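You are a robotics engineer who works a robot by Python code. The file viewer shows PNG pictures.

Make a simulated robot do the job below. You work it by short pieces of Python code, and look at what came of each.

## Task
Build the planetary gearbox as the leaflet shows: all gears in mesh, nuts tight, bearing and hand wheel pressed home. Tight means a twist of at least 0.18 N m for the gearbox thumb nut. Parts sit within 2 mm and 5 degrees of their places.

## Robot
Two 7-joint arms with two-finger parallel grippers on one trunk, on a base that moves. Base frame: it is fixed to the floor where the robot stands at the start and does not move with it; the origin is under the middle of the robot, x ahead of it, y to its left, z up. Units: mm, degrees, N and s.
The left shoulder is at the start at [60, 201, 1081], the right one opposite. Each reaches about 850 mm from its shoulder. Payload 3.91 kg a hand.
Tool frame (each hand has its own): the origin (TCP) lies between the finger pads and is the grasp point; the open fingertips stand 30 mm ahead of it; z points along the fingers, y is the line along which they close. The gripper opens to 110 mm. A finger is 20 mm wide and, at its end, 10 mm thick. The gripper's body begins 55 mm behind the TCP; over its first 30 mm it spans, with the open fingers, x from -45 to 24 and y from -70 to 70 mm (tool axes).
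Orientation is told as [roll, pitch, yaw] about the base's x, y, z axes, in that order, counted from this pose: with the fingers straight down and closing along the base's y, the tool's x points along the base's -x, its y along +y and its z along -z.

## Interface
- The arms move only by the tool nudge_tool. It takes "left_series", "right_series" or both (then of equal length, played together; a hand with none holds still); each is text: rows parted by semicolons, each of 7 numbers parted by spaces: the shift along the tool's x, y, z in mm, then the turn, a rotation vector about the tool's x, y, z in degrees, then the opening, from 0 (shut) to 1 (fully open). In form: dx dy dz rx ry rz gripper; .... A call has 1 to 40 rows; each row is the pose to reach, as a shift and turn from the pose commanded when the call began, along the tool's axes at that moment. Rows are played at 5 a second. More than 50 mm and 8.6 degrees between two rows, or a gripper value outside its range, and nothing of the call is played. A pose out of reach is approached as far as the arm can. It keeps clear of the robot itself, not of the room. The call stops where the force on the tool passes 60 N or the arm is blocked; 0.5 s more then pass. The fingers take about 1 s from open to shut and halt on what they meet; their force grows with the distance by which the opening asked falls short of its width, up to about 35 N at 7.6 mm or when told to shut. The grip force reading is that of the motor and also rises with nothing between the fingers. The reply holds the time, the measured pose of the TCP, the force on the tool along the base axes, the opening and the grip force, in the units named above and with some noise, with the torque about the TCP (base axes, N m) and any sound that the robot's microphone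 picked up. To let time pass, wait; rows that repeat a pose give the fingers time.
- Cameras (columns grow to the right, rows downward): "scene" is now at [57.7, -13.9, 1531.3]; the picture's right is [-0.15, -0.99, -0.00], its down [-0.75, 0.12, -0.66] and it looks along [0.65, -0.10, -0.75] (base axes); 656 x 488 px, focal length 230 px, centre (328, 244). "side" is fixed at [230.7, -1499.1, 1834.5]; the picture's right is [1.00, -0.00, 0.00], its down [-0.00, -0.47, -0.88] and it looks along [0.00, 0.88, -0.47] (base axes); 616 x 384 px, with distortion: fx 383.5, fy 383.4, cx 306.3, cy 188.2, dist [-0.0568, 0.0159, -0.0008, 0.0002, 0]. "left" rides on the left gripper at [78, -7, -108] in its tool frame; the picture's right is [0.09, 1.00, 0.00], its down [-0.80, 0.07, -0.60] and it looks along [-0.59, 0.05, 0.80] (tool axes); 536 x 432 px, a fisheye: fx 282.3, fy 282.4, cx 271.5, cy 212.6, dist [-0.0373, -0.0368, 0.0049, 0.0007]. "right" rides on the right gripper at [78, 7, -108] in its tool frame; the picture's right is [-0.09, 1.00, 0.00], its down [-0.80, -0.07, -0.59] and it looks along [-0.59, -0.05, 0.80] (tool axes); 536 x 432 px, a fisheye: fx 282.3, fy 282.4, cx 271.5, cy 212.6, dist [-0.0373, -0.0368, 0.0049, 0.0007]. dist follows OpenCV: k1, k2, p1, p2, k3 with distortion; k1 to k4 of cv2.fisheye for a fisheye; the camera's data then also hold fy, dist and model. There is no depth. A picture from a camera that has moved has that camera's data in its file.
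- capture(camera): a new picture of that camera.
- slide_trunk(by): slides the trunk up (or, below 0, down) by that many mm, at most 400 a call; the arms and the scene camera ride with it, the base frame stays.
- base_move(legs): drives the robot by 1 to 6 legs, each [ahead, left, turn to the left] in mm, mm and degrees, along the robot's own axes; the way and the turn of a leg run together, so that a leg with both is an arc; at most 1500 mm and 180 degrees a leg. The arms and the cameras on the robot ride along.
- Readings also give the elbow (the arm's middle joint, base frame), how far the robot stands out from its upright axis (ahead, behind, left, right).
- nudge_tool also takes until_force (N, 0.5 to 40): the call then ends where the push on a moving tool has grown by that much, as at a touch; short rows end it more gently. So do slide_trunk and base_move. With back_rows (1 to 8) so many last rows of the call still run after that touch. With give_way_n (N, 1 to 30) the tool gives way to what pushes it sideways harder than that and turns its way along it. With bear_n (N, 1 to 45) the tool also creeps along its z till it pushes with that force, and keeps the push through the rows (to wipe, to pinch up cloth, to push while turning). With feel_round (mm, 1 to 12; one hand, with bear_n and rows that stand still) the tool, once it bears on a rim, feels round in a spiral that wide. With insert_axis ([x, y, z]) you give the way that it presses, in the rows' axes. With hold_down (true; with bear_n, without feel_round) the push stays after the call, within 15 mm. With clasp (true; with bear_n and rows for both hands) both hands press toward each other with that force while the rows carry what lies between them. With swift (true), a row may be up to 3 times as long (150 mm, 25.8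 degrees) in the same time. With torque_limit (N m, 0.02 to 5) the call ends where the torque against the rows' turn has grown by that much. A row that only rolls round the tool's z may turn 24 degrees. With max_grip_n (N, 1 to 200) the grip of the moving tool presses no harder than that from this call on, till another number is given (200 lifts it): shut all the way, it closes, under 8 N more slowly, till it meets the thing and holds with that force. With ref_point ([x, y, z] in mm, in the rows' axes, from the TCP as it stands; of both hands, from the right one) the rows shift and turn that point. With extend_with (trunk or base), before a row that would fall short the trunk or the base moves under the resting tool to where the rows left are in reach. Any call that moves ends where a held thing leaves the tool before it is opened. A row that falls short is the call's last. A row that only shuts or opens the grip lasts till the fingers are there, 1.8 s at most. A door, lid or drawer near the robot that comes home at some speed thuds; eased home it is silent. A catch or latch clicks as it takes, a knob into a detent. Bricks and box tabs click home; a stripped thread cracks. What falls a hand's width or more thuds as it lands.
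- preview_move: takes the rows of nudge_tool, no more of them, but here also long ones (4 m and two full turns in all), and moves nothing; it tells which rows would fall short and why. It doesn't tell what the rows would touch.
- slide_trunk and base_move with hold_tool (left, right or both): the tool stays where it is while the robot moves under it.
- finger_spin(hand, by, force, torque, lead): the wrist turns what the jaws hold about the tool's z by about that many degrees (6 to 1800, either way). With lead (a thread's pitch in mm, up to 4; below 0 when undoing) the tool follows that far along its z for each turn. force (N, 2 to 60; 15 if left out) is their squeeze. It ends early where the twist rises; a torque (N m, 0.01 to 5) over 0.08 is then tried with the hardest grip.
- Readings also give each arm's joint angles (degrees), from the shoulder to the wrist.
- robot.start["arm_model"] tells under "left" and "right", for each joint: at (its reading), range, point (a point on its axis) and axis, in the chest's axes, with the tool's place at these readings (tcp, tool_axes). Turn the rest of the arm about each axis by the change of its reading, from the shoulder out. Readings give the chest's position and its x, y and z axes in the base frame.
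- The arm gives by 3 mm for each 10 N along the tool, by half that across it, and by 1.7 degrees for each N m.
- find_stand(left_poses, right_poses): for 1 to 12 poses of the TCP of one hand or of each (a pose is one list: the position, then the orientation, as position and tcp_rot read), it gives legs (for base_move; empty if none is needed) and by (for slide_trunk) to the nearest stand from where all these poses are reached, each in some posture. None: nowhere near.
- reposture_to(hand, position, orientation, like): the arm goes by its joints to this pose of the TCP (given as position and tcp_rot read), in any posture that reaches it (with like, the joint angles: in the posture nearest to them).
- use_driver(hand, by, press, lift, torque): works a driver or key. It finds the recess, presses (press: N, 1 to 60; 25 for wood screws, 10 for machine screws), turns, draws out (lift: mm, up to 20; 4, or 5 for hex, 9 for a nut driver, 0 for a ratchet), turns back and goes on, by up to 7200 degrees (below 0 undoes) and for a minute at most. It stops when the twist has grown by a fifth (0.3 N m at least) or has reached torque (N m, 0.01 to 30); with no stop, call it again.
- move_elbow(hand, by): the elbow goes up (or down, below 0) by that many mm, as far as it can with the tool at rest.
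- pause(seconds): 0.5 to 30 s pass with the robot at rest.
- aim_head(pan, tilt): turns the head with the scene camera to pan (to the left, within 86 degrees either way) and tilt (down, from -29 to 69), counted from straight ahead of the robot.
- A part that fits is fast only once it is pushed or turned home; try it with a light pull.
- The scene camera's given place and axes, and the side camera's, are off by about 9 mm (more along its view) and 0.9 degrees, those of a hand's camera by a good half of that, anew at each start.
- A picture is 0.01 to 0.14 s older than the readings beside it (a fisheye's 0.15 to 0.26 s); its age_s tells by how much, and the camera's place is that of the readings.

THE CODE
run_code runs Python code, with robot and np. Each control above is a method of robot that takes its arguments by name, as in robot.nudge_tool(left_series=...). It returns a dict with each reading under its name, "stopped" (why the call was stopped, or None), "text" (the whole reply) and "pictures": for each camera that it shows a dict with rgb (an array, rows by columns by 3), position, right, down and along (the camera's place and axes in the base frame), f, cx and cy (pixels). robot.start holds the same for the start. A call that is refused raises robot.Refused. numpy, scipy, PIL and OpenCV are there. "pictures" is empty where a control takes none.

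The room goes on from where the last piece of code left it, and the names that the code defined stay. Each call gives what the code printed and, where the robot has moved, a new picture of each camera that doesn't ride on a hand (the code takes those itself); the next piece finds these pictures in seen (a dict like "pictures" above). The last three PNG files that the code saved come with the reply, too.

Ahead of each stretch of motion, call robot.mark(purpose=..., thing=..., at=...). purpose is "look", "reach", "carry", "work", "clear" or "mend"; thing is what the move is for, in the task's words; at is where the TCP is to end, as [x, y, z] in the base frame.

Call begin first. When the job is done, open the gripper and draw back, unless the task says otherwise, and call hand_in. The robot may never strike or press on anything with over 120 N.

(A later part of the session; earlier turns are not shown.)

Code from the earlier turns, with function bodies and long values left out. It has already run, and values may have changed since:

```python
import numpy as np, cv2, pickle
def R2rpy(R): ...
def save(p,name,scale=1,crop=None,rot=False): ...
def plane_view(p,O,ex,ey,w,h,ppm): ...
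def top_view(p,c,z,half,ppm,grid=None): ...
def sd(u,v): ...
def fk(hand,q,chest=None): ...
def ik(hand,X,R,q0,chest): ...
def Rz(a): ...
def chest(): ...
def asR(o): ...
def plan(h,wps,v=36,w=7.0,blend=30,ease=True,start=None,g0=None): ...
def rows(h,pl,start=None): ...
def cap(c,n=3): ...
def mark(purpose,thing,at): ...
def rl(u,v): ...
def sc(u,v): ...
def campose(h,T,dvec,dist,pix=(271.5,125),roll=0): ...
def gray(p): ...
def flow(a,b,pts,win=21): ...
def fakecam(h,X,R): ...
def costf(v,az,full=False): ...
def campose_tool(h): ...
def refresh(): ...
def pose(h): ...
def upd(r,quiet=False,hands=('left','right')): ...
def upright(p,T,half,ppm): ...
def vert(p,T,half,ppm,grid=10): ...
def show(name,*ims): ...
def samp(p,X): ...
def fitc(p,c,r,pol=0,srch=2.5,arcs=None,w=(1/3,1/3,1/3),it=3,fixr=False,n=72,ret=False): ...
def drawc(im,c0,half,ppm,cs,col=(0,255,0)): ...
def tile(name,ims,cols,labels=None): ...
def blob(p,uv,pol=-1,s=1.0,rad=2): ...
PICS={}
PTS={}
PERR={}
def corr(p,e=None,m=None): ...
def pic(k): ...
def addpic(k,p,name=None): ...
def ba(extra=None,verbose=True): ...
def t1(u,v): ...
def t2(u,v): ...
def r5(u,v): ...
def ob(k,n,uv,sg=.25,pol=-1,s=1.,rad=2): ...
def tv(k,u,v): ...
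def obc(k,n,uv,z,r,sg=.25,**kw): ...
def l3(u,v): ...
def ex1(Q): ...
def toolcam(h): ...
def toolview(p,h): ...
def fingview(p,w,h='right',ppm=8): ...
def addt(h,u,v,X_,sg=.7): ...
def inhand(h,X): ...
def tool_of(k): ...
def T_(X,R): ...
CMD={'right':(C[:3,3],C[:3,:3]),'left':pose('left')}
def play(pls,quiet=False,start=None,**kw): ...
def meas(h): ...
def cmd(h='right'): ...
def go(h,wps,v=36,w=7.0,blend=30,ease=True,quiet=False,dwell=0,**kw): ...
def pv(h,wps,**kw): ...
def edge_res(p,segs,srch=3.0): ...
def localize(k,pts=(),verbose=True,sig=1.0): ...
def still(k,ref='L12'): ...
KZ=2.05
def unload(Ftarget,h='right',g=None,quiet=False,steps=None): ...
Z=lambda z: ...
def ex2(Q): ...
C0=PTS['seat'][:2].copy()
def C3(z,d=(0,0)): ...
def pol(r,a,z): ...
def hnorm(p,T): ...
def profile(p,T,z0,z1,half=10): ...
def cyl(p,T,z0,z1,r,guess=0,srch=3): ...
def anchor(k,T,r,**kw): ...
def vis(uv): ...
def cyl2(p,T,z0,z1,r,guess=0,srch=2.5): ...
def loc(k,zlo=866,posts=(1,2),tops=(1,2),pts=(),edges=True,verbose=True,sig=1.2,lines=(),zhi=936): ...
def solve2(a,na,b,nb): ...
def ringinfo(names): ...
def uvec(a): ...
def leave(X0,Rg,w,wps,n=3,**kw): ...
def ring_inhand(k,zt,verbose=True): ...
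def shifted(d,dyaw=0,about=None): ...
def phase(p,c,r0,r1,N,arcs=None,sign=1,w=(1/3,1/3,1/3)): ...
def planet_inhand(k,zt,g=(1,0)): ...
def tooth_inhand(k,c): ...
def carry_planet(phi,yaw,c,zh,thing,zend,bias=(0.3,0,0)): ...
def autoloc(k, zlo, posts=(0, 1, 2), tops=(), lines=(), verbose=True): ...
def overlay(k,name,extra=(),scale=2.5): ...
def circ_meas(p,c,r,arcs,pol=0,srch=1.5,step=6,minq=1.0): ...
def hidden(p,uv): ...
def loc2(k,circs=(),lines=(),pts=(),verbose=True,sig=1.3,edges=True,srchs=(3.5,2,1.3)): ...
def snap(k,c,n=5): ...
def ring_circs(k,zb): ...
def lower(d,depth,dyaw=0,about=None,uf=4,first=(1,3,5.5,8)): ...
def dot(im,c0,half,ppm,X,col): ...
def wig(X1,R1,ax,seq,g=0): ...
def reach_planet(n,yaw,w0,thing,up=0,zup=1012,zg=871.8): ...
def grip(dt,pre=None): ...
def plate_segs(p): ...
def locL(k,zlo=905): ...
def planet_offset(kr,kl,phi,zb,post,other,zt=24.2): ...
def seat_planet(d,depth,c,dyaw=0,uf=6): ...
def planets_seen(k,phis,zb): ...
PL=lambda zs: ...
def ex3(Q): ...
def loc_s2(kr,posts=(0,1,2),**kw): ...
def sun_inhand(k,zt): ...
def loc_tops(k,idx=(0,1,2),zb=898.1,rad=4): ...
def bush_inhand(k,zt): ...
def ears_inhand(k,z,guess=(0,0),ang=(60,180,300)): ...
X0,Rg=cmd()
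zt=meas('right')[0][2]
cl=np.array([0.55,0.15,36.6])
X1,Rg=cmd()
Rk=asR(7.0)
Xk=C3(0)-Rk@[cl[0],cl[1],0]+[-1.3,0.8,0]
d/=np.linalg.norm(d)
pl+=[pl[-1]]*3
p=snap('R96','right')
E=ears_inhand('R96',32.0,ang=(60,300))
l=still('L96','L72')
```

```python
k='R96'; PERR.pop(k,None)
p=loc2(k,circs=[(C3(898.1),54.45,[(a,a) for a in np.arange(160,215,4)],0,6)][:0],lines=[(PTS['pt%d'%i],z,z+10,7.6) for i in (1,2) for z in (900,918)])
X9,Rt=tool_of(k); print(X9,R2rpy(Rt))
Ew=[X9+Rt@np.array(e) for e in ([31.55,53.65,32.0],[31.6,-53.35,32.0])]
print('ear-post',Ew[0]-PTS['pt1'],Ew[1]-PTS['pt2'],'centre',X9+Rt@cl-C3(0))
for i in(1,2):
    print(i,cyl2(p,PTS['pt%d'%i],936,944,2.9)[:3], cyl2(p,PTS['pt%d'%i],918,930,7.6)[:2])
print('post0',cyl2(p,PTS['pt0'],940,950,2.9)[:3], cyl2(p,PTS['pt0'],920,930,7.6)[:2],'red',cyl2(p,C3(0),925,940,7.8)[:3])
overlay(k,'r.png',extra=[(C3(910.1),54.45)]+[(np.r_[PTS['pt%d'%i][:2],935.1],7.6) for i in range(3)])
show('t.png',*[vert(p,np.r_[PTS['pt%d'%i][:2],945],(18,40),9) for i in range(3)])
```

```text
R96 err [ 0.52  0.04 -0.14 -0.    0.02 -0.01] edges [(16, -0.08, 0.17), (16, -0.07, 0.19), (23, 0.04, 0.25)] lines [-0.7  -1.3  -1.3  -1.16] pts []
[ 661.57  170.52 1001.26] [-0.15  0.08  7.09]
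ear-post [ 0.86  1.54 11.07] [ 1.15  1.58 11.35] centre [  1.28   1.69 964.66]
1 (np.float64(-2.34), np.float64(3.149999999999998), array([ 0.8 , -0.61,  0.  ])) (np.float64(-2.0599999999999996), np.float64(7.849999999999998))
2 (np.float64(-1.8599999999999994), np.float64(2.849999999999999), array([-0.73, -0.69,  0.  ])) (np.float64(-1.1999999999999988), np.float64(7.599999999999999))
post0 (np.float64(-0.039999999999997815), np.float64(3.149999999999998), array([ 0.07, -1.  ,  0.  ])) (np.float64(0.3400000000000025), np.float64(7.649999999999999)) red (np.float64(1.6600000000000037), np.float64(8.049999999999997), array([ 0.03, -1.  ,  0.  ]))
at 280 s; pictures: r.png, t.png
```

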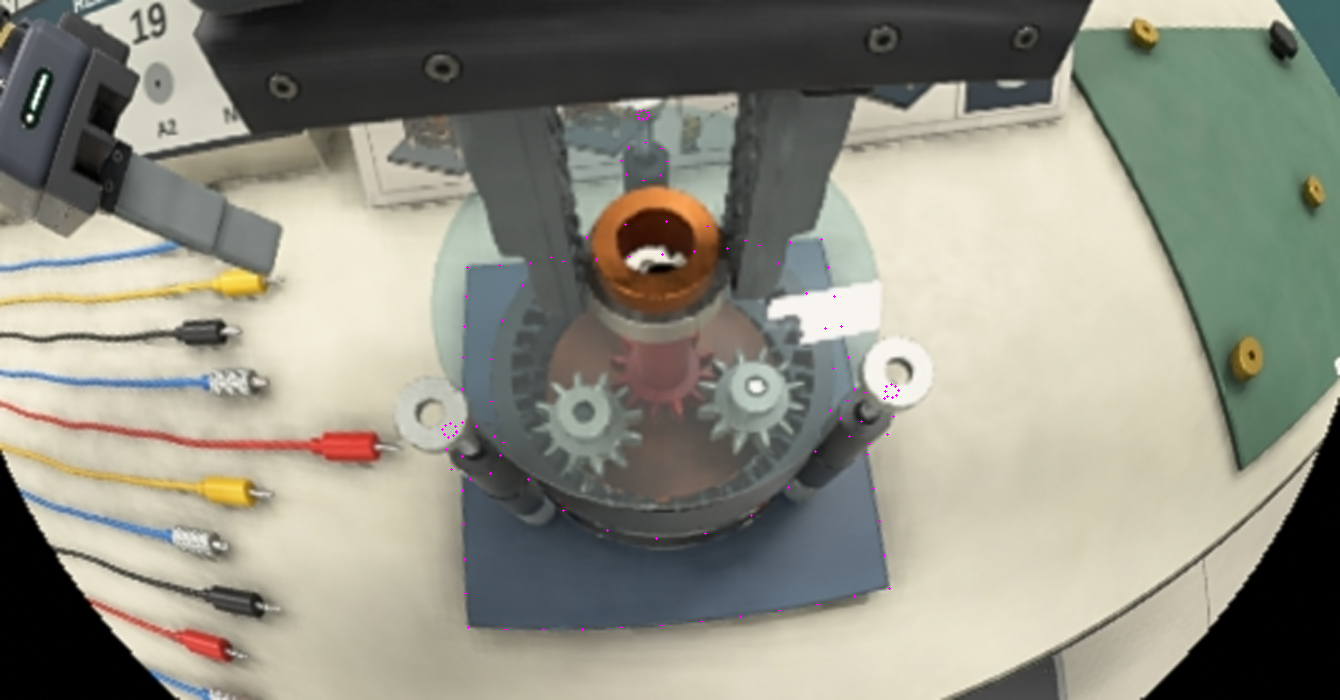

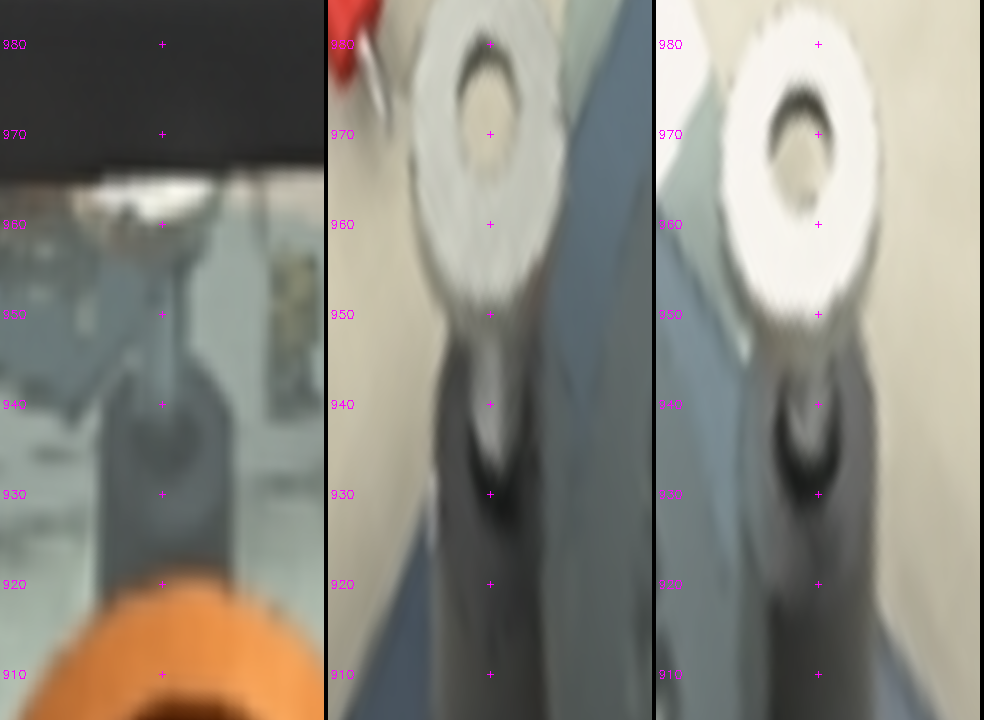

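```python
p=pic('R96')
show('t.png',vert(p,C3(925),(30,45),9),top_view(p,C0,911,58,7))
for z0,z1 in((912,920),(920,928),(928,936)): print(z0,cyl2(p,C3(0),z0,z1,7.8)[:2])
cs=planets_seen('R96',[130,252],898.1)
s,I,rt=profile(p,C3(0),915,930,14); print(np.c_[s[::10],I[::10]].round(0))
```

```text
912 (np.float64(0.860000000000003), np.float64(7.5))
920 (np.float64(-0.5399999999999983), np.float64(8.049999999999997))
928 (np.float64(1.4400000000000035), np.float64(8.049999999999997))
130 [-17.83  22.33] 7.93 r 28.58 az 128.60 teeth (14.32, array([14.5, 15.4, 14.1, 13. ]), array([14.8,  9.6, 13.3,  8.8]))
252 [ -8.74 -28.27] 7.84 r 29.60 az 252.82 teeth (14.61, array([11.7, 14.3, 15.8, 16. ]), array([10.7, 15.4, 13.9, 12.1]))
[[-14. 107.  88.  82.]
 [-13. 112.  92.  85.]
 [-12. 114.  91.  84.]
 [-11. 116.  89.  83.]
 [-10. 119.  87.  82.]
 [ -9. 127.  91.  87.]
 [ -8. 136.  98.  93.]
 [ -7. 133.  96.  90.]
 [ -6. 126.  91.  85.]
 [ -5. 123.  88.  83.]
 [ -4. 121.  86.  81.]
 [ -3. 119.  84.  80.]
 [ -2. 118.  83.  79.]
 [ -1. 119.  83.  80.]
 [  0. 119.  84.  80.]
 [  1. 119.  83.  80.]
 [  2. 119.  85.  80.]
 [  3. 118.  84.  80.]
 [  4. 118.  85.  81.]
 [  5. 117.  86.  82.]
 [  6. 116.  87.  83.]
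 [  7. 116.  90.  86.]
 [  8. 124.  99.  95.]
 [  9. 128. 103. 100.]
 [ 10. 133. 108. 104.]
 [ 11. 132. 107. 101.]
 [ 12. 124.  99.  93.]
 [ 13. 120.  97.  92.]
 [ 14. 116.  97.  91.]]
at 280 s; pictures: t.png
```

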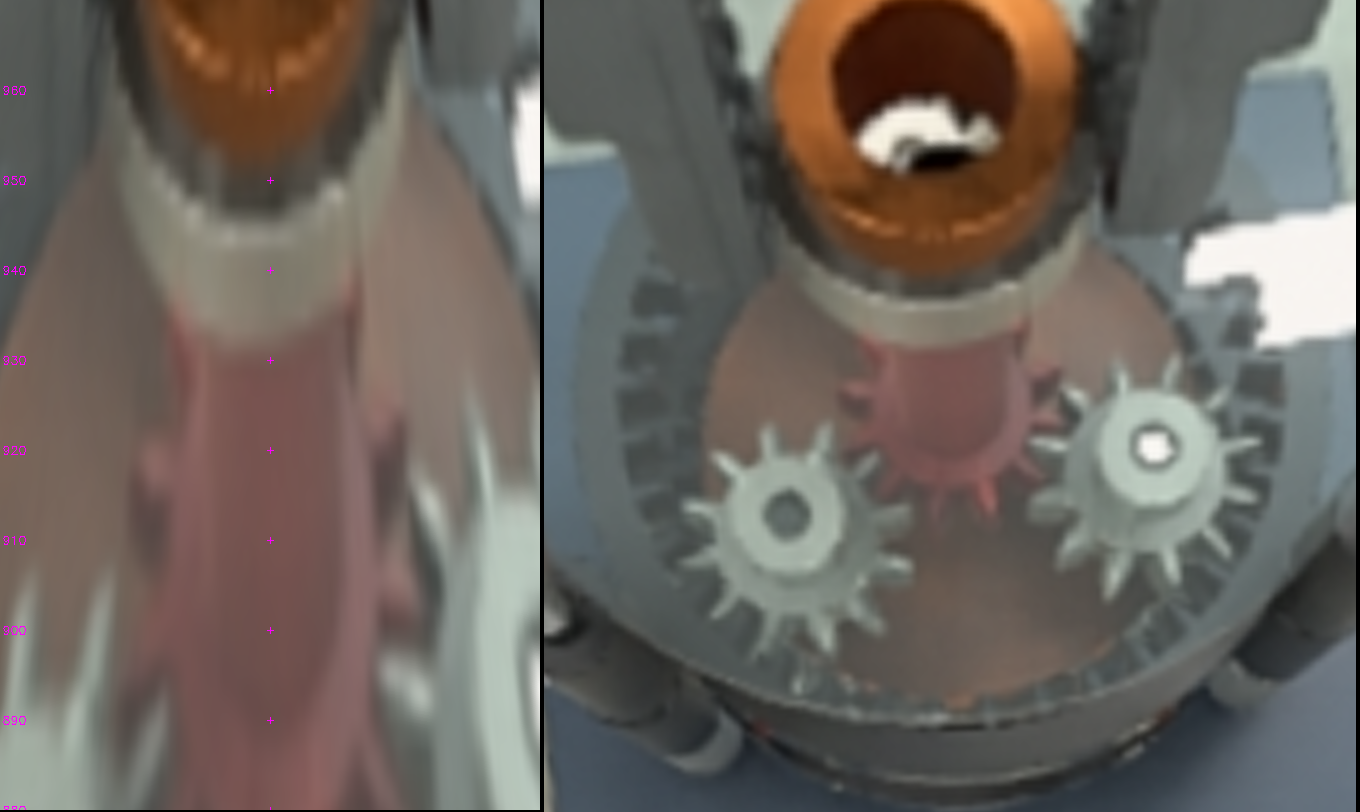

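```python
X1,R1=shifted(np.array([-0.4,-1.4])); z0=meas('right')[0][2]
r=play({'right':[(X1-[0,0,x],R1,0) for x in (1,3,5.5,7.5,9.5,11.5,14,18,22,25.5,28,30,31.5,31.5)]},until_force=5); print('went down',z0-meas('right')[0][2])
p=snap('R97','right'); l=snap('L97','left')
save(p,'r.png',2.5,(0,0,536,280),rot=True)
E=ears_inhand('R97',32.0,ang=(60,300)); print(bush_inhand('R97',15.3))
l=still('L97','L72'); show('l.png',vert(l,C3(940),(85,45),7))
```

```text
t 282.5 stopped: None
  right read [658.7, 169.5, 971.3] [0.1, 0.1, 7.0] cam [659.2  168.14 971.16] [-0.09 -0.11  7.01] 
    F [2.2, 1.4, 1.0] T [-0.05, -0.05, -0.04] open 32.9 gf 35.3 q [-52.0, 75.9, -5.9, 42.5, -7.2, 77.0, 55.9]
  | right joints allow a turn about the tool's z of: [130.0, -240.0]
  cmd [658.55 168.12 973.  ] [0. 0. 7.] rows 14
went down 30.786730547213438
  ear 60 [31.54 53.33 32.  ] 8.58 0.15 [31.26 53.99 32.  ] 3.66 0.11
  ear 300 [ 31.53 -53.23  32.  ] 8.58 0.08 [ 31.39 -53.39  32.  ] 3.64 0.09
((array([ 0.04, -0.2 , 15.3 ]), np.float64(8.695409526327403), np.float64(0.1257180016478838)), (array([ 0.25, -0.18, 15.3 ]), np.float64(14.420241012525233), np.float64(0.11461974327147544)))
at 283 s; pictures: scene, side, r.png, l.png
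```

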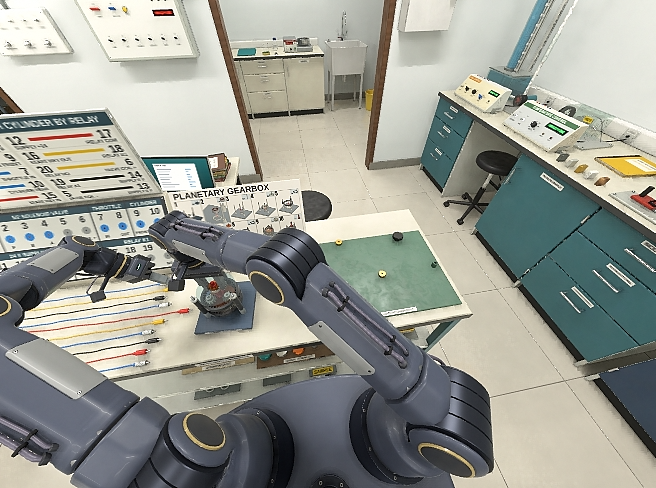

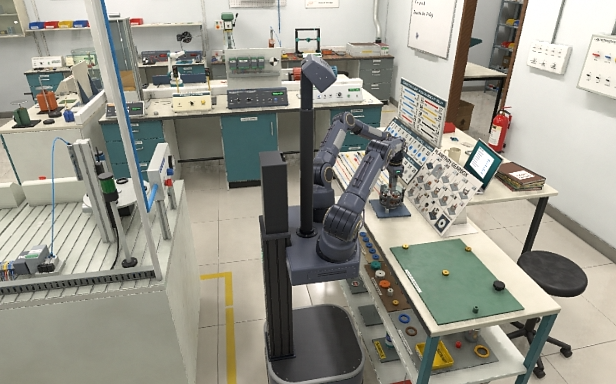

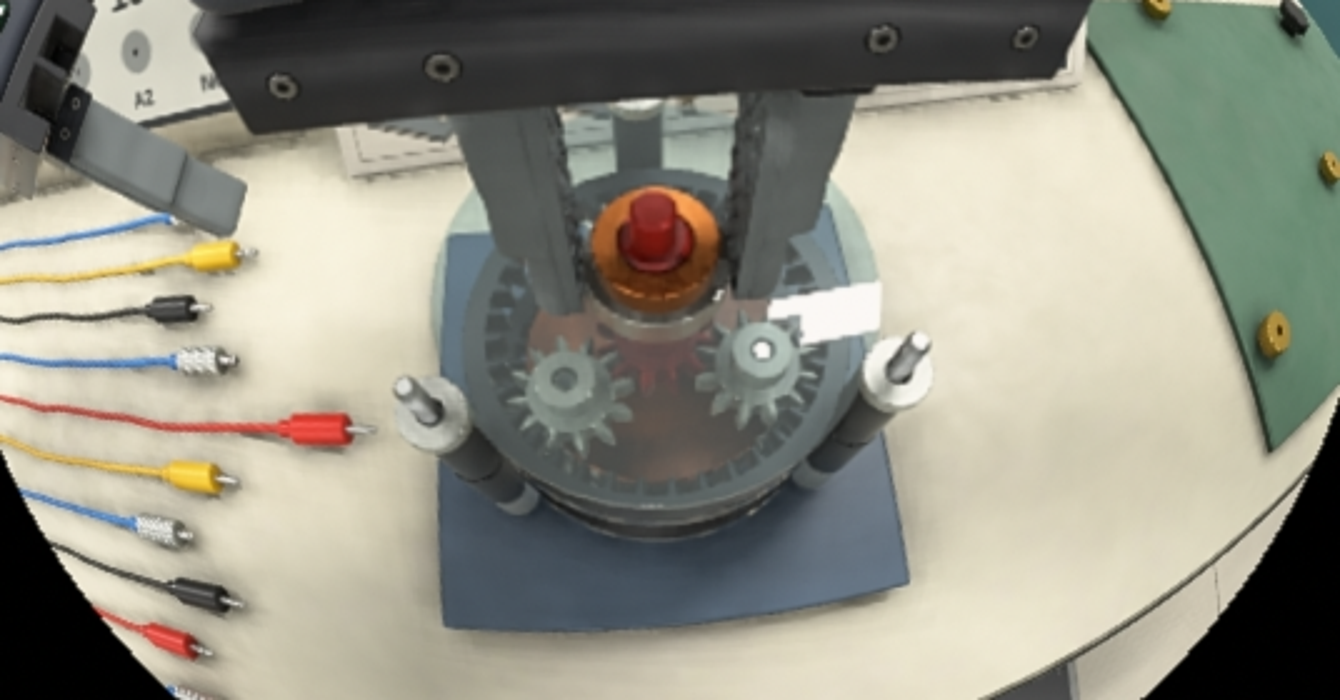

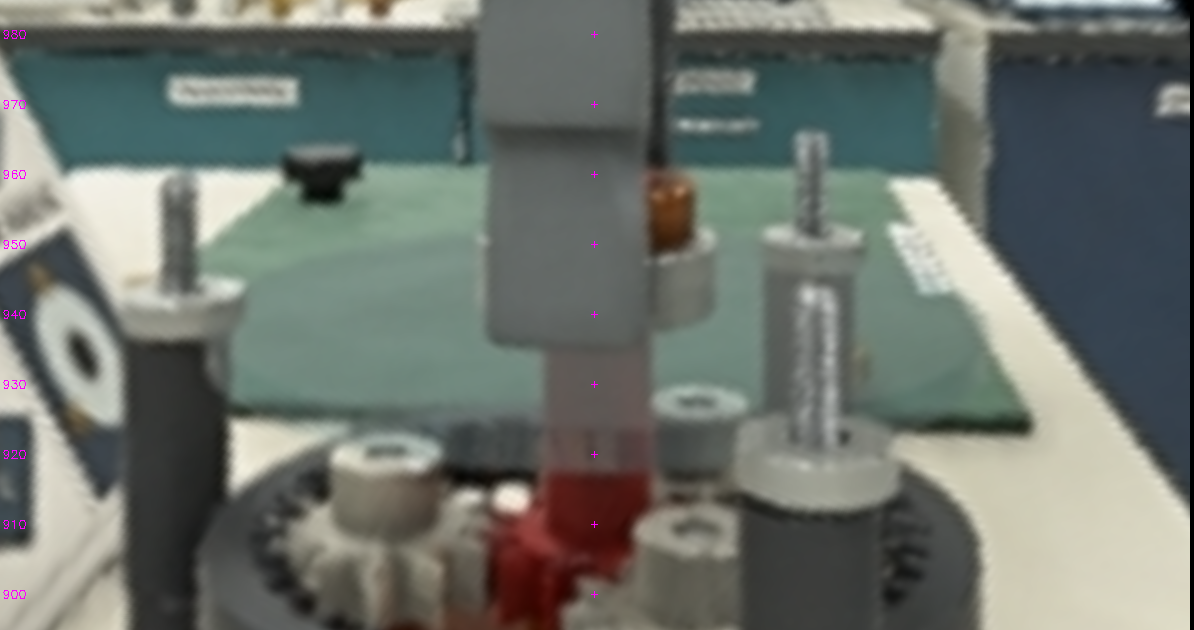

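```python
def reach_nut(n,yaw,w0,X0=None,zup=1020,zg=861.5,bias=(0,1.5,0),n0=3,via=None):
    Xc,Rg=cmd(); X0=Xc if X0 is None else X0; Rk=asR(yaw); Xk=np.r_[PTS[n][:2],0]-Rk[:,0]*0.5+bias
    d=np.r_[X0[:2]-Xk[:2],0]; d/=np.linalg.norm(d)
    wps=[(np.r_[X0[:2],zup],Rg,w0)]+([via] if via else [])+[(Xk+d*50+[0,0,975],Rk,42),(Xk+[0,0,925],Rk,None),(Xk+[0,0,zg],Rk,None)]
    pl=leave(X0,Rg,w0,wps,n=n0,v=42,blend=15); pl+=[pl[-1]]*3
    mark('reach','thumb nut',Xk+[0,0,zg]); return play({'right':pl})
def nut_inhand(k,zt):
    q=toolview(PICS[k],'right'); b=fitc(q,[0.5,0,zt],3.4,1,3.2,n=48); a=fitc(q,b[0],12.6,-1,1.5,w=(.5,.5,-1),arcs=[(130,230)],fixr=True); return b,a
r=reach_nut('nut1',20,44)
p=snap('R98','right'); l=snap('L98','left')
save(p,'r.png',2.5,(0,0,536,280),rot=True)
zt=meas('right')[0][2]; print(zt,nut_inhand('R98',zt-841.45))
l=still('L98','L72'); show('l.png',vert(l,C3(940),(85,45),7))
```

```text
t 287.2 stopped: None
  right read [664.1, -168.4, 859.7] [-0.1, 0.3, 20.0] cam [ 663.38 -168.5   860.21] [-0.26  0.31 20.06] 
    F [-0.7, 0.0, 0.8] T [0.01, -0.01, 0.02] open 42.3 gf 0.0 q [-29.1, 46.9, -12.8, 113.6, -20.1, 28.9, 28.6]
  | left_mean force: [-0.15, 0.0, -0.01]
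  | right_mean force: [0.1, 0.08, 0.06]
  | right joints allow a turn about the tool's z of: [220.0, -240.0]
  cmd [ 663.93 -168.94  861.5 ] [ 0.  0. 20.] rows 19
859.9531195470081 ((array([ 2.55, -2.54, 18.5 ]), np.float64(3.6179299837112784), np.float64(0.05699957890538532)), (array([ 3.06, -2.7 , 18.5 ]), 12.6, np.float64(0.13016581088681534)))
at 287 s; pictures: scene, side, r.png, l.png
```

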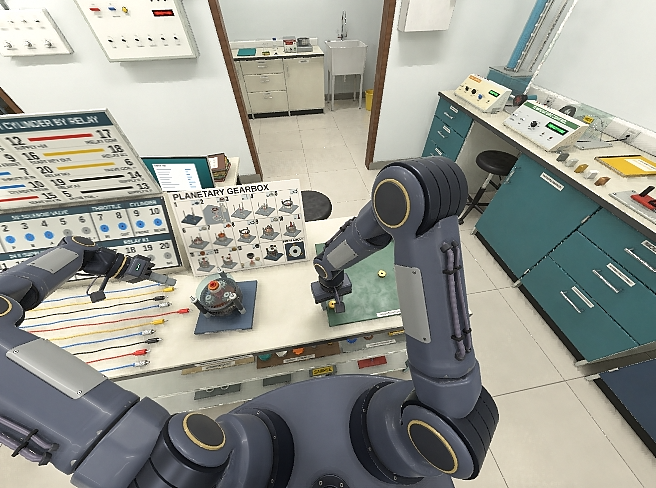

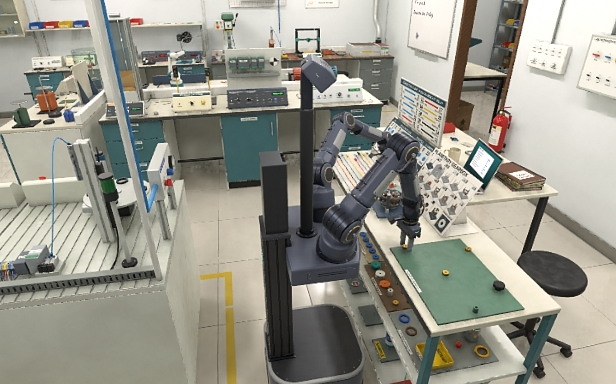

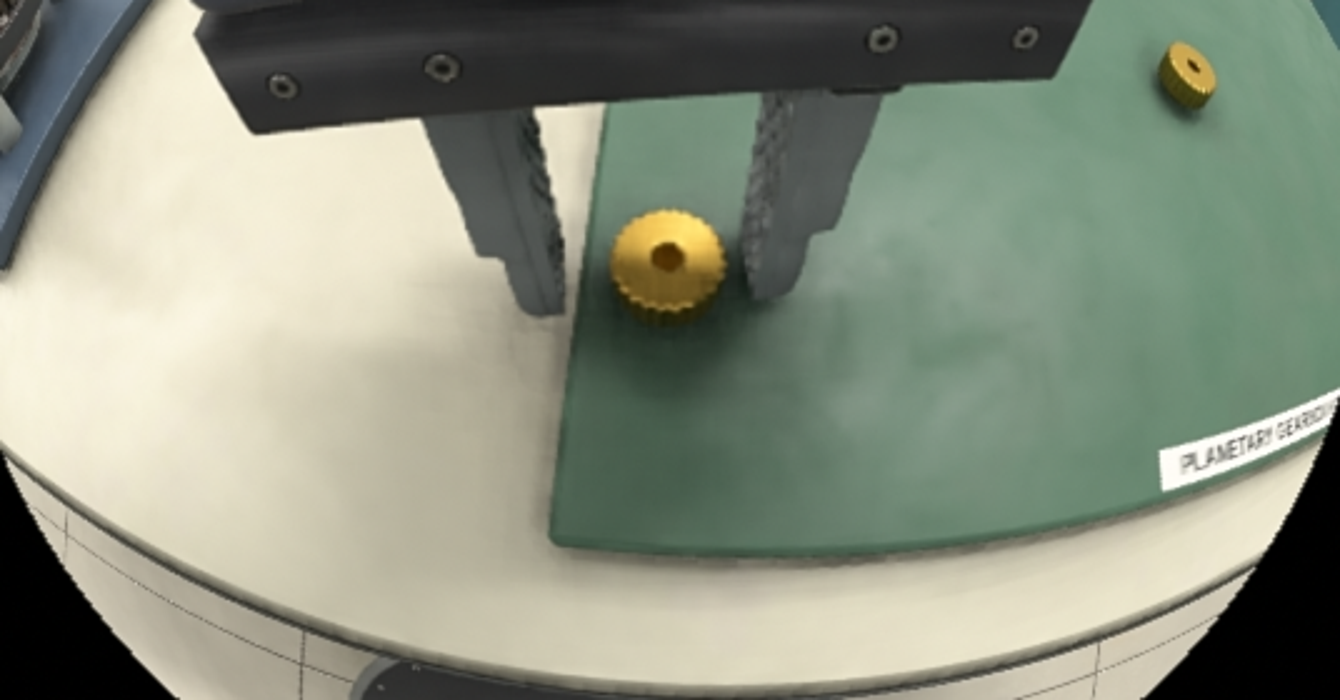

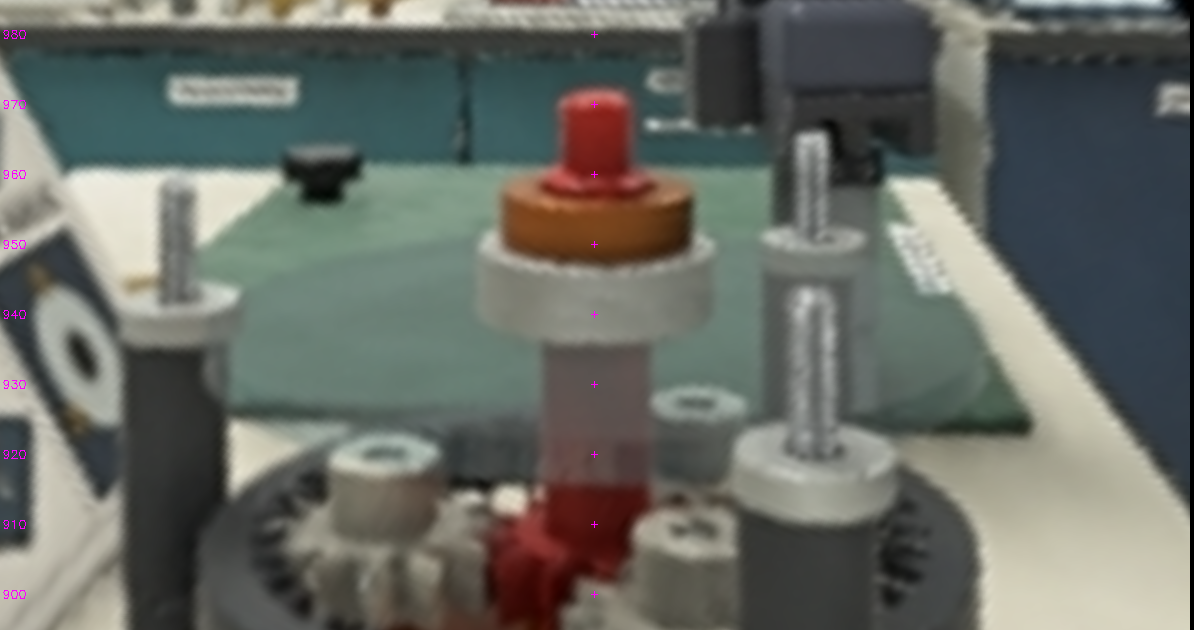

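```python
r=grip([2.5,-2.6,-1.3])
p=snap('R99','right')
save(p,'r.png',2.5,(0,0,536,280),rot=True)
zt=meas('right')[0][2]; print(zt,nut_inhand('R99',zt-841.45))
```

```text
t 288.3 stopped: None
  right read [661.9, -171.9, 861.8] [0.1, 0.5, 20.0] cam [ 662.77 -172.28  860.41] [-0.02  0.36 19.99] 
    F [0.4, -0.2, 0.6] T [0.01, -0.04, -0.03] open 25.0 gf 35.7 q [-28.8, 46.2, -12.7, 114.3, -20.1, 28.9, 28.3]
  | left_mean force: [-0.28, -0.09, -0.17]
  | right_mean force: [0.41, 0.13, -0.4]
  | right joints allow a turn about the tool's z of: [220.0, -240.0]
  cmd [ 662.47 -172.24  862.8 ] [ 0.  0. 20.] rows 3
861.1071731804695 ((array([-0.25, -0.03, 19.66]), np.float64(3.606214001695585), np.float64(0.10568637602144534)), (array([ 0.29, -0.03, 19.66]), 12.6, np.float64(0.20132877887854583)))
at 288 s; pictures: scene, side, r.png
```

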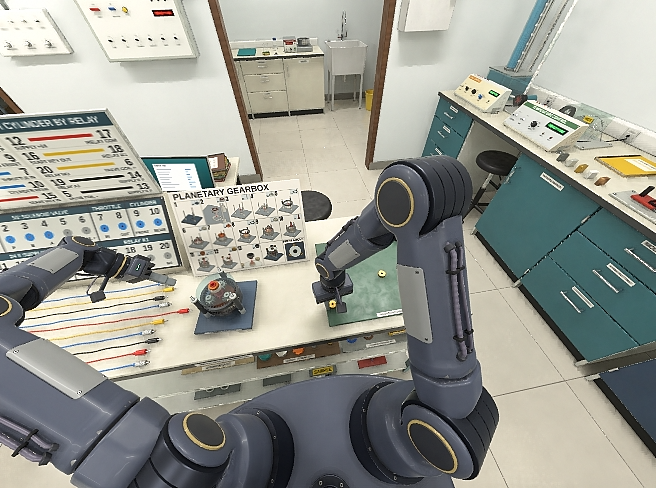

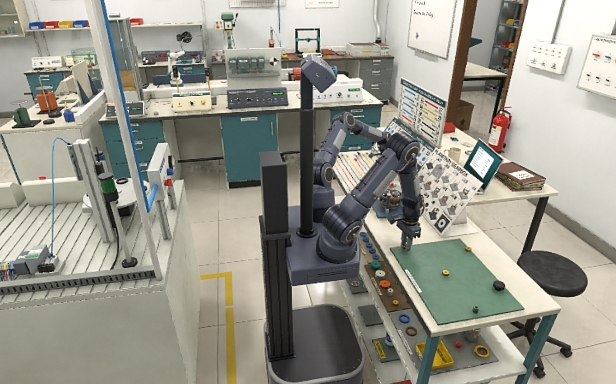

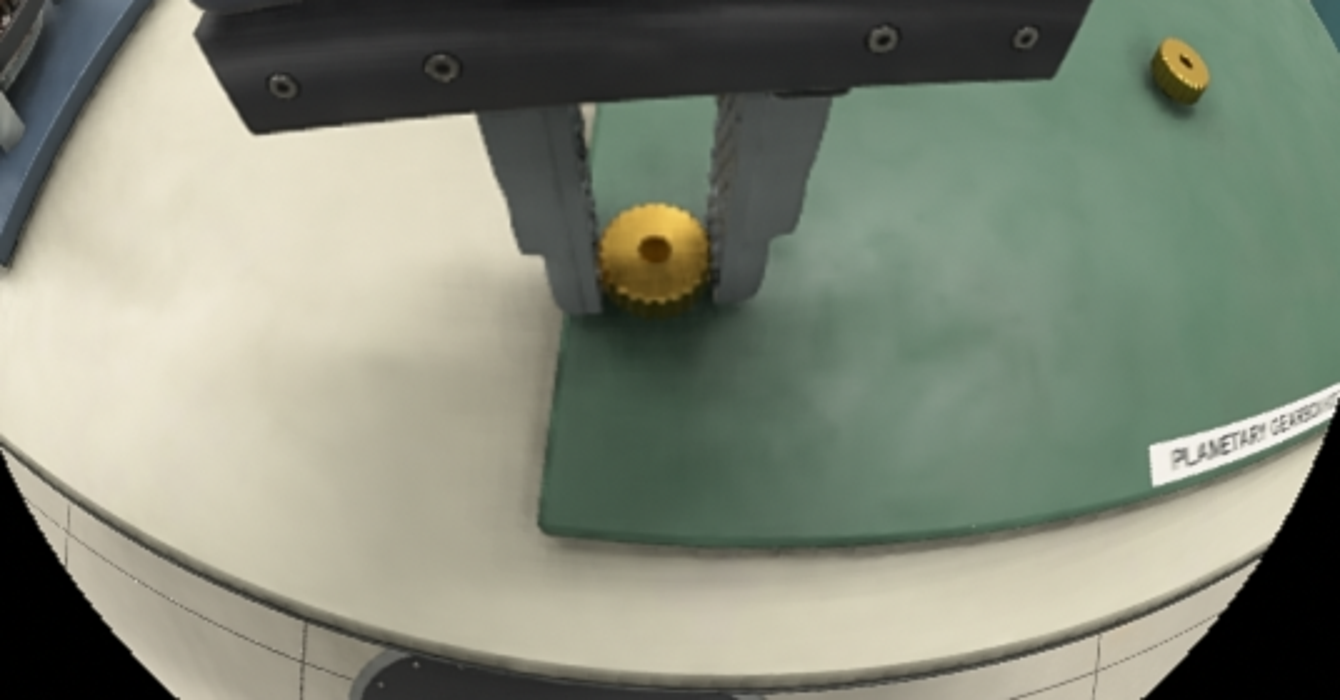

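```python
def carry_nut(i,yaw,cn,bias=(-1.3,0,0),zh=999,zx=1018,via=None):
    X1,Rg=cmd(); Rk=asR(yaw); Xk=np.r_[PTS['pt%d'%i][:2],0]-Rk@[cn[0],cn[1],0]+bias
    d=np.r_[(X1 if via is None else via[0])[:2]-Xk[:2],0]; d/=np.linalg.norm(d)
    mark('carry','thumb nut',Xk+[0,0,991])
    pl=[(X1+[0,0,10],Rg,0)]
    pl+=plan('right',[(X1-d*12+[0,0,80],Rg,None)]+([via] if via else [])+[(Xk+d*(90 if i==2 else 150)+[0,0,zx],Rk,None),(Xk+[0,0,zx],Rk,None),(Xk+[0,0,zh],Rk,None)],v=40,blend=15,start=(X1+[0,0,10],Rg))
    pl+=[pl[-1]]*3
    return play({'right':pl})
cn=np.array([0,0,34.5])
r=carry_nut(2,25,cn)
p=snap('R100','right'); l=snap('L100','left')
save(p,'r.png',2.5,(0,0,536,280),rot=True)
p=pic('R100'); T=PTS['pt2']; l=still('L100','L72')
show('l.png',vert(l,np.r_[T[:2],962],(30,28),12,5),vert(p,np.r_[T[:2],950],(25,35),10,5))
print(nut_inhand('R100',19.8))
```

```text
t 291.4 stopped: None
  right read [633.6, 112.6, 996.8] [0.1, 0.2, 25.1] cam [634.32 111.31 996.62] [-0.12  0.15 25.16] 
    F [0.5, -0.3, 0.3] T [-0.01, 0.01, -0.01] open 25.0 gf 35.0 q [-51.3, 62.0, -2.4, 63.8, -11.2, 70.0, 40.5]
  | left_mean force: [0.11, -0.4, -0.28]
  | right_mean force: [0.29, 0.01, -0.58]
  | right joints allow a turn about the tool's z of: [160.0, -230.0]
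  cmd [634.31 112.   999.  ] [ 0.  0. 25.] rows 15
((array([-0.3 ,  0.07, 19.8 ]), np.float64(3.4818295521116216), np.float64(0.10943654922005577)), (array([ 0.14,  0.  , 19.8 ]), 12.6, np.float64(0.1957490599423224)))
at 291 s; pictures: scene, side, r.png, l.png
```

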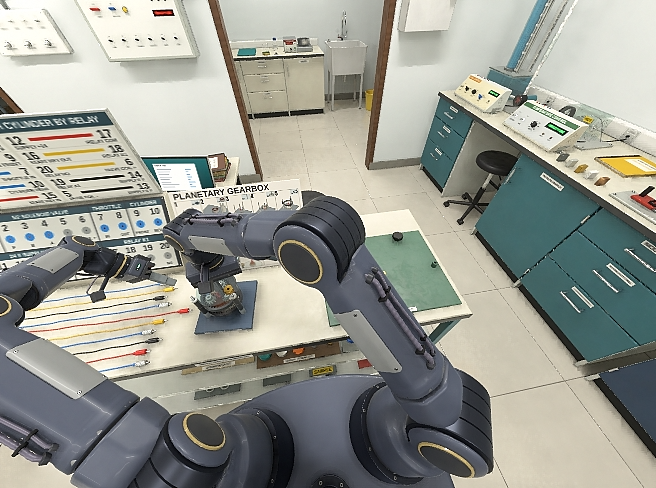

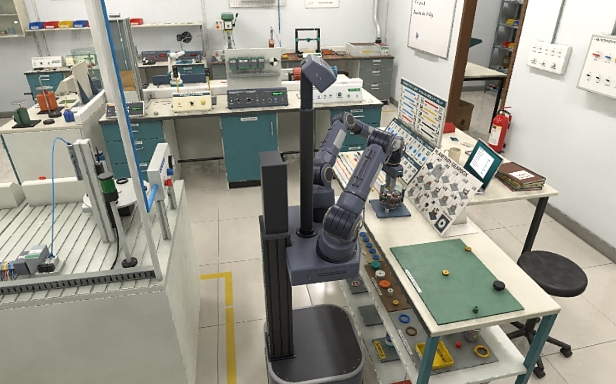

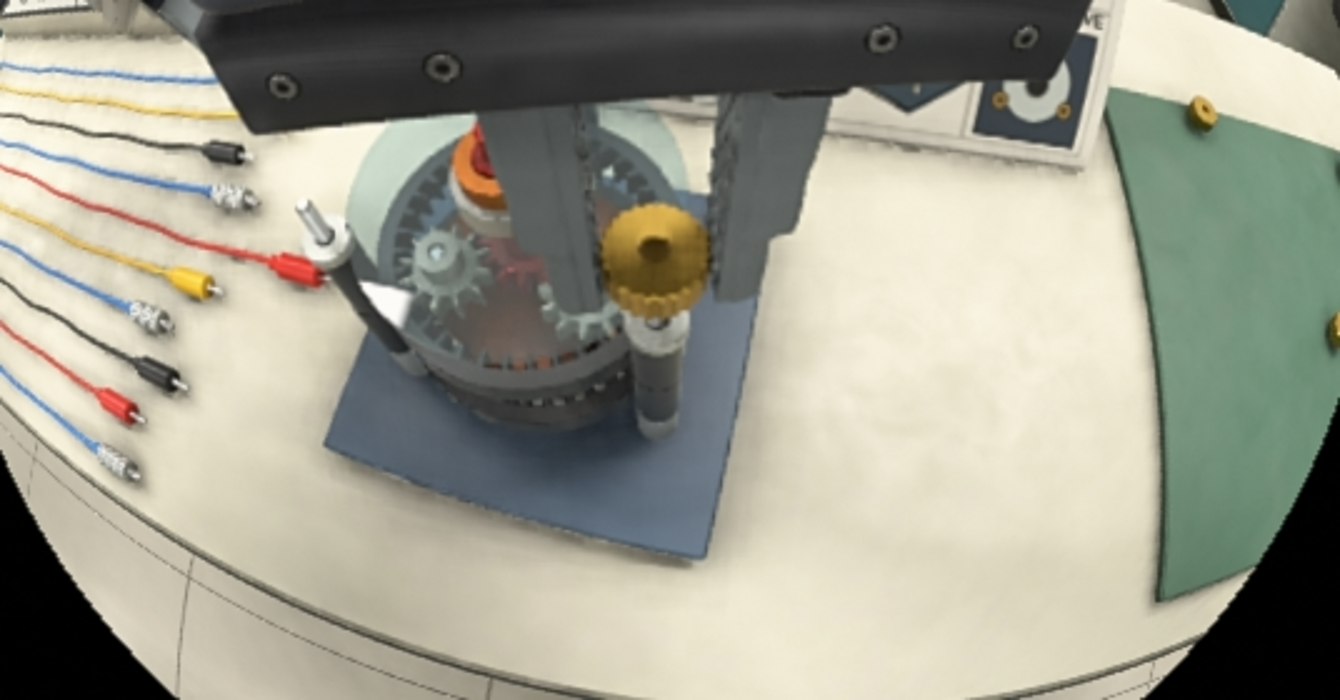

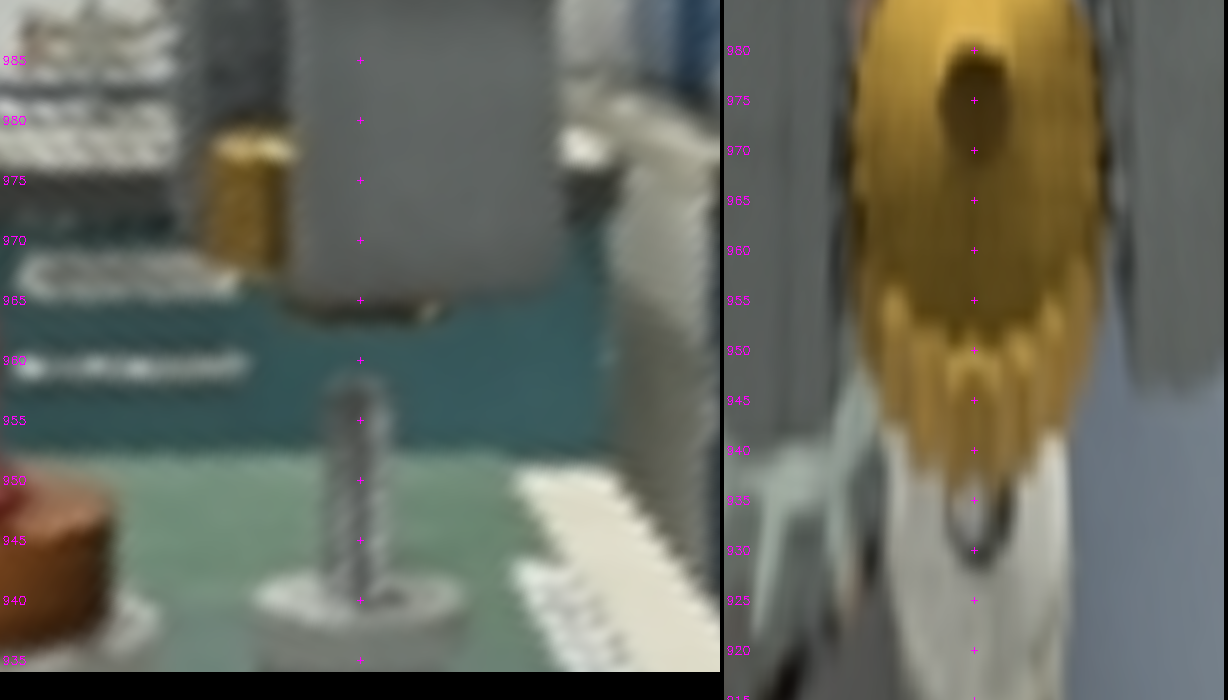

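```python
X1,R1=shifted(np.array([0.1,-0.1])); z0=meas('right')[0][2]
r=play({'right':[(X1-[0,0,x],R1,0) for x in (2,4,5.5,7,8.5,10,12,14,16)]},until_force=4); print('went down',z0-meas('right')[0][2])
p=snap('R101','right'); l=snap('L101','left')
save(p,'r.png',2.5,(0,0,536,280),rot=True)
p=pic('R101'); T=PTS['pt2']; l=still('L101','L72')
show('l.png',vert(l,np.r_[T[:2],962],(30,28),12,5),vert(p,np.r_[T[:2],950],(25,35),10,5))
print(nut_inhand('R101',19.8))
```

```text
t 293.5 stopped: None
  right read [634.2, 113.0, 982.2] [0.0, 0.2, 25.1] cam [634.6  112.03 982.32] [-0.21  0.08 25.19] 
    F [-0.4, 0.1, -0.3] T [-0.03, -0.01, 0.03] open 25.0 gf 35.3 q [-51.0, 63.1, -2.5, 64.8, -11.3, 67.9, 40.7]
  | right joints allow a turn about the tool's z of: [160.0, -230.0]
  cmd [634.41 111.9  983.  ] [ 0.  0. 25.] rows 9
went down 14.449264684533432
((array([-0.55,  0.02, 19.8 ]), np.float64(3.320583822943187), np.float64(0.20587653371481776)), (array([ 0.23,  0.  , 19.8 ]), 12.6, np.float64(0.23792757793260044)))
at 294 s; pictures: scene, side, r.png, l.png
```

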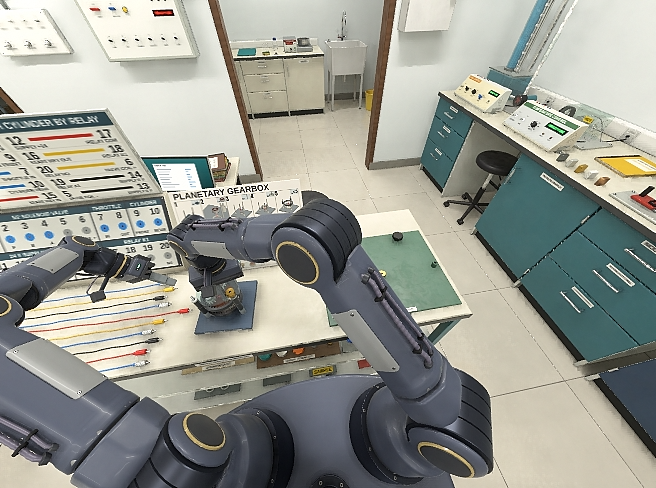

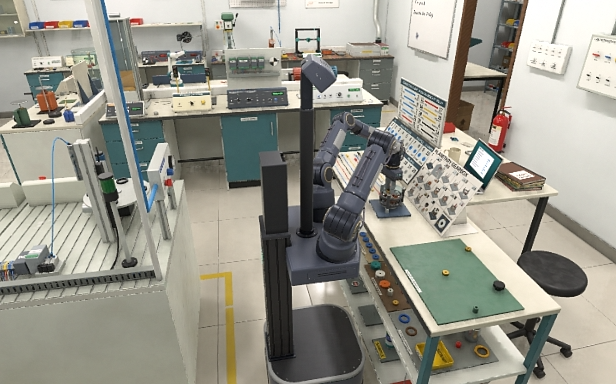

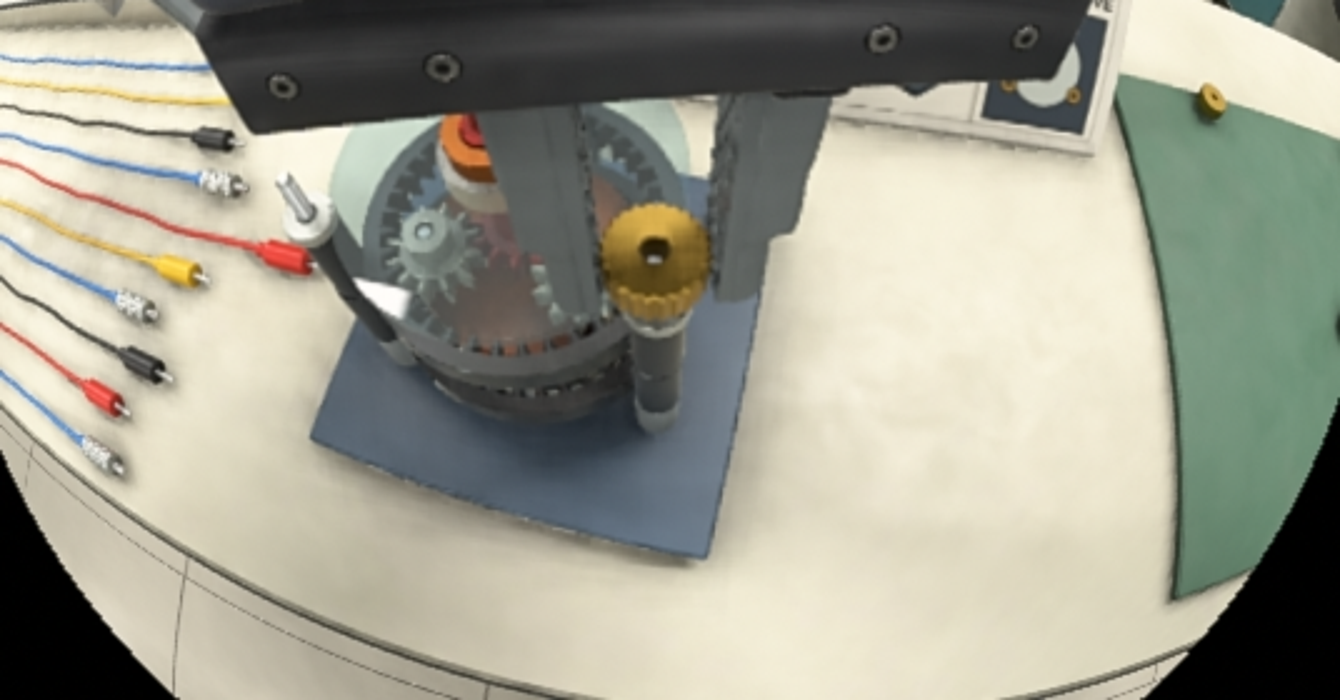

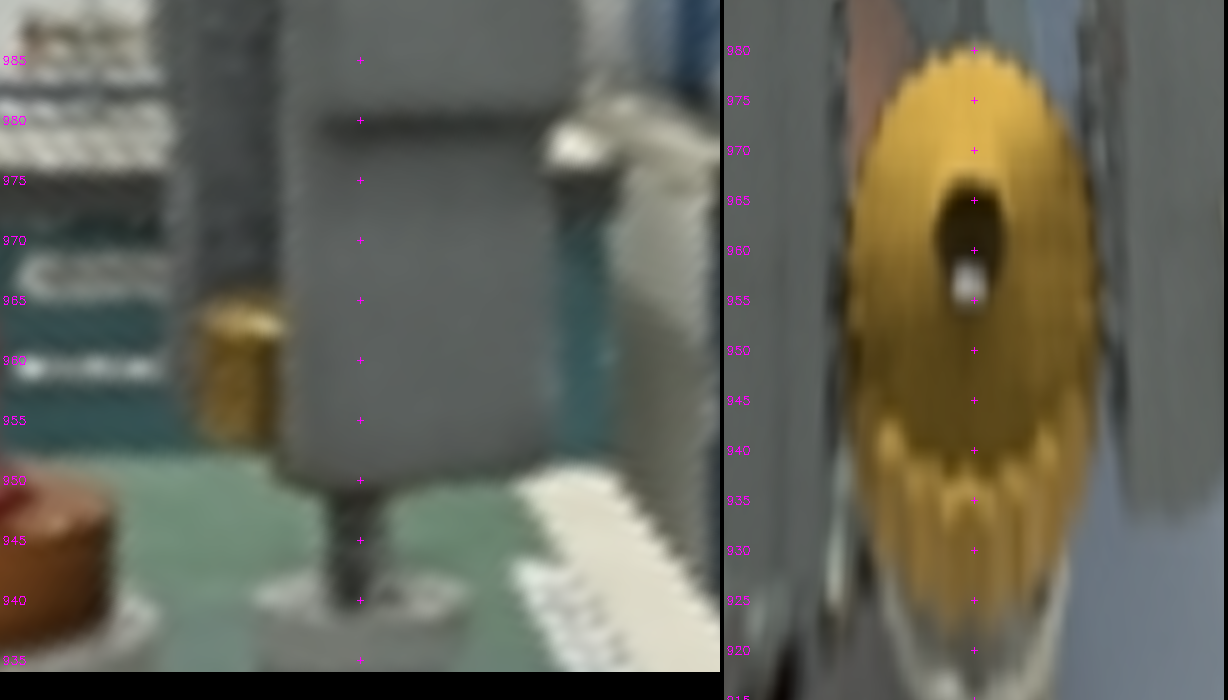

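```python
X1,R1=cmd(); z0=meas('right')[0][2]
r=play({'right':[(X1-[0,0,x],R1,0) for x in (1.5,3,4.5,6,7.5,9,10.5,12)]},until_force=4); print('went down',z0-meas('right')[0][2])
p=snap('R102','right'); l=snap('L102','left')
save(p,'r.png',2.5,(0,0,536,280),rot=True)
p=pic('R102'); T=PTS['pt2']; l=still('L102','L72')
show('l.png',vert(l,np.r_[T[:2],955],(30,28),12,5),vert(p,np.r_[T[:2],950],(25,35),10,5))
print(nut_inhand('R102',19.8))
```

```text
t 295.1 stopped: stopped in row 5 (right hand): the force on the tool changed by as much as was asked; the commanded pose now lies on the row's line, as far along as the tool got
  right read [634.9, 113.1, 978.8] [0.0, 0.2, 25.1] cam [634.17 112.78 977.85] [-0.07  0.19 25.03] 
    F [0.2, -0.4, -0.4] T [0.0, 0.02, 0.02] open 25.0 gf 35.0 q [-50.9, 63.4, -2.6, 65.1, -11.3, 67.4, 40.7]
  | right joints allow a turn about the tool's z of: [160.0, -230.0]
  | stopped in row 5 (right hand): the force on the tool changed by as much as was asked; the commanded pose now lies on the row's line, as far along as the tool got
  cmd [634.54 112.94 978.33] [ 0.  0. 25.] rows 8
went down 3.9318287282070514
((array([-0.21,  0.09, 19.8 ]), np.float64(3.481772985033104), np.float64(0.10978846208364676)), (array([ 0.2 , -0.27, 19.8 ]), 12.6, np.float64(0.14876428146281206)))
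at 295 s; pictures: scene, side, r.png, l.png
```

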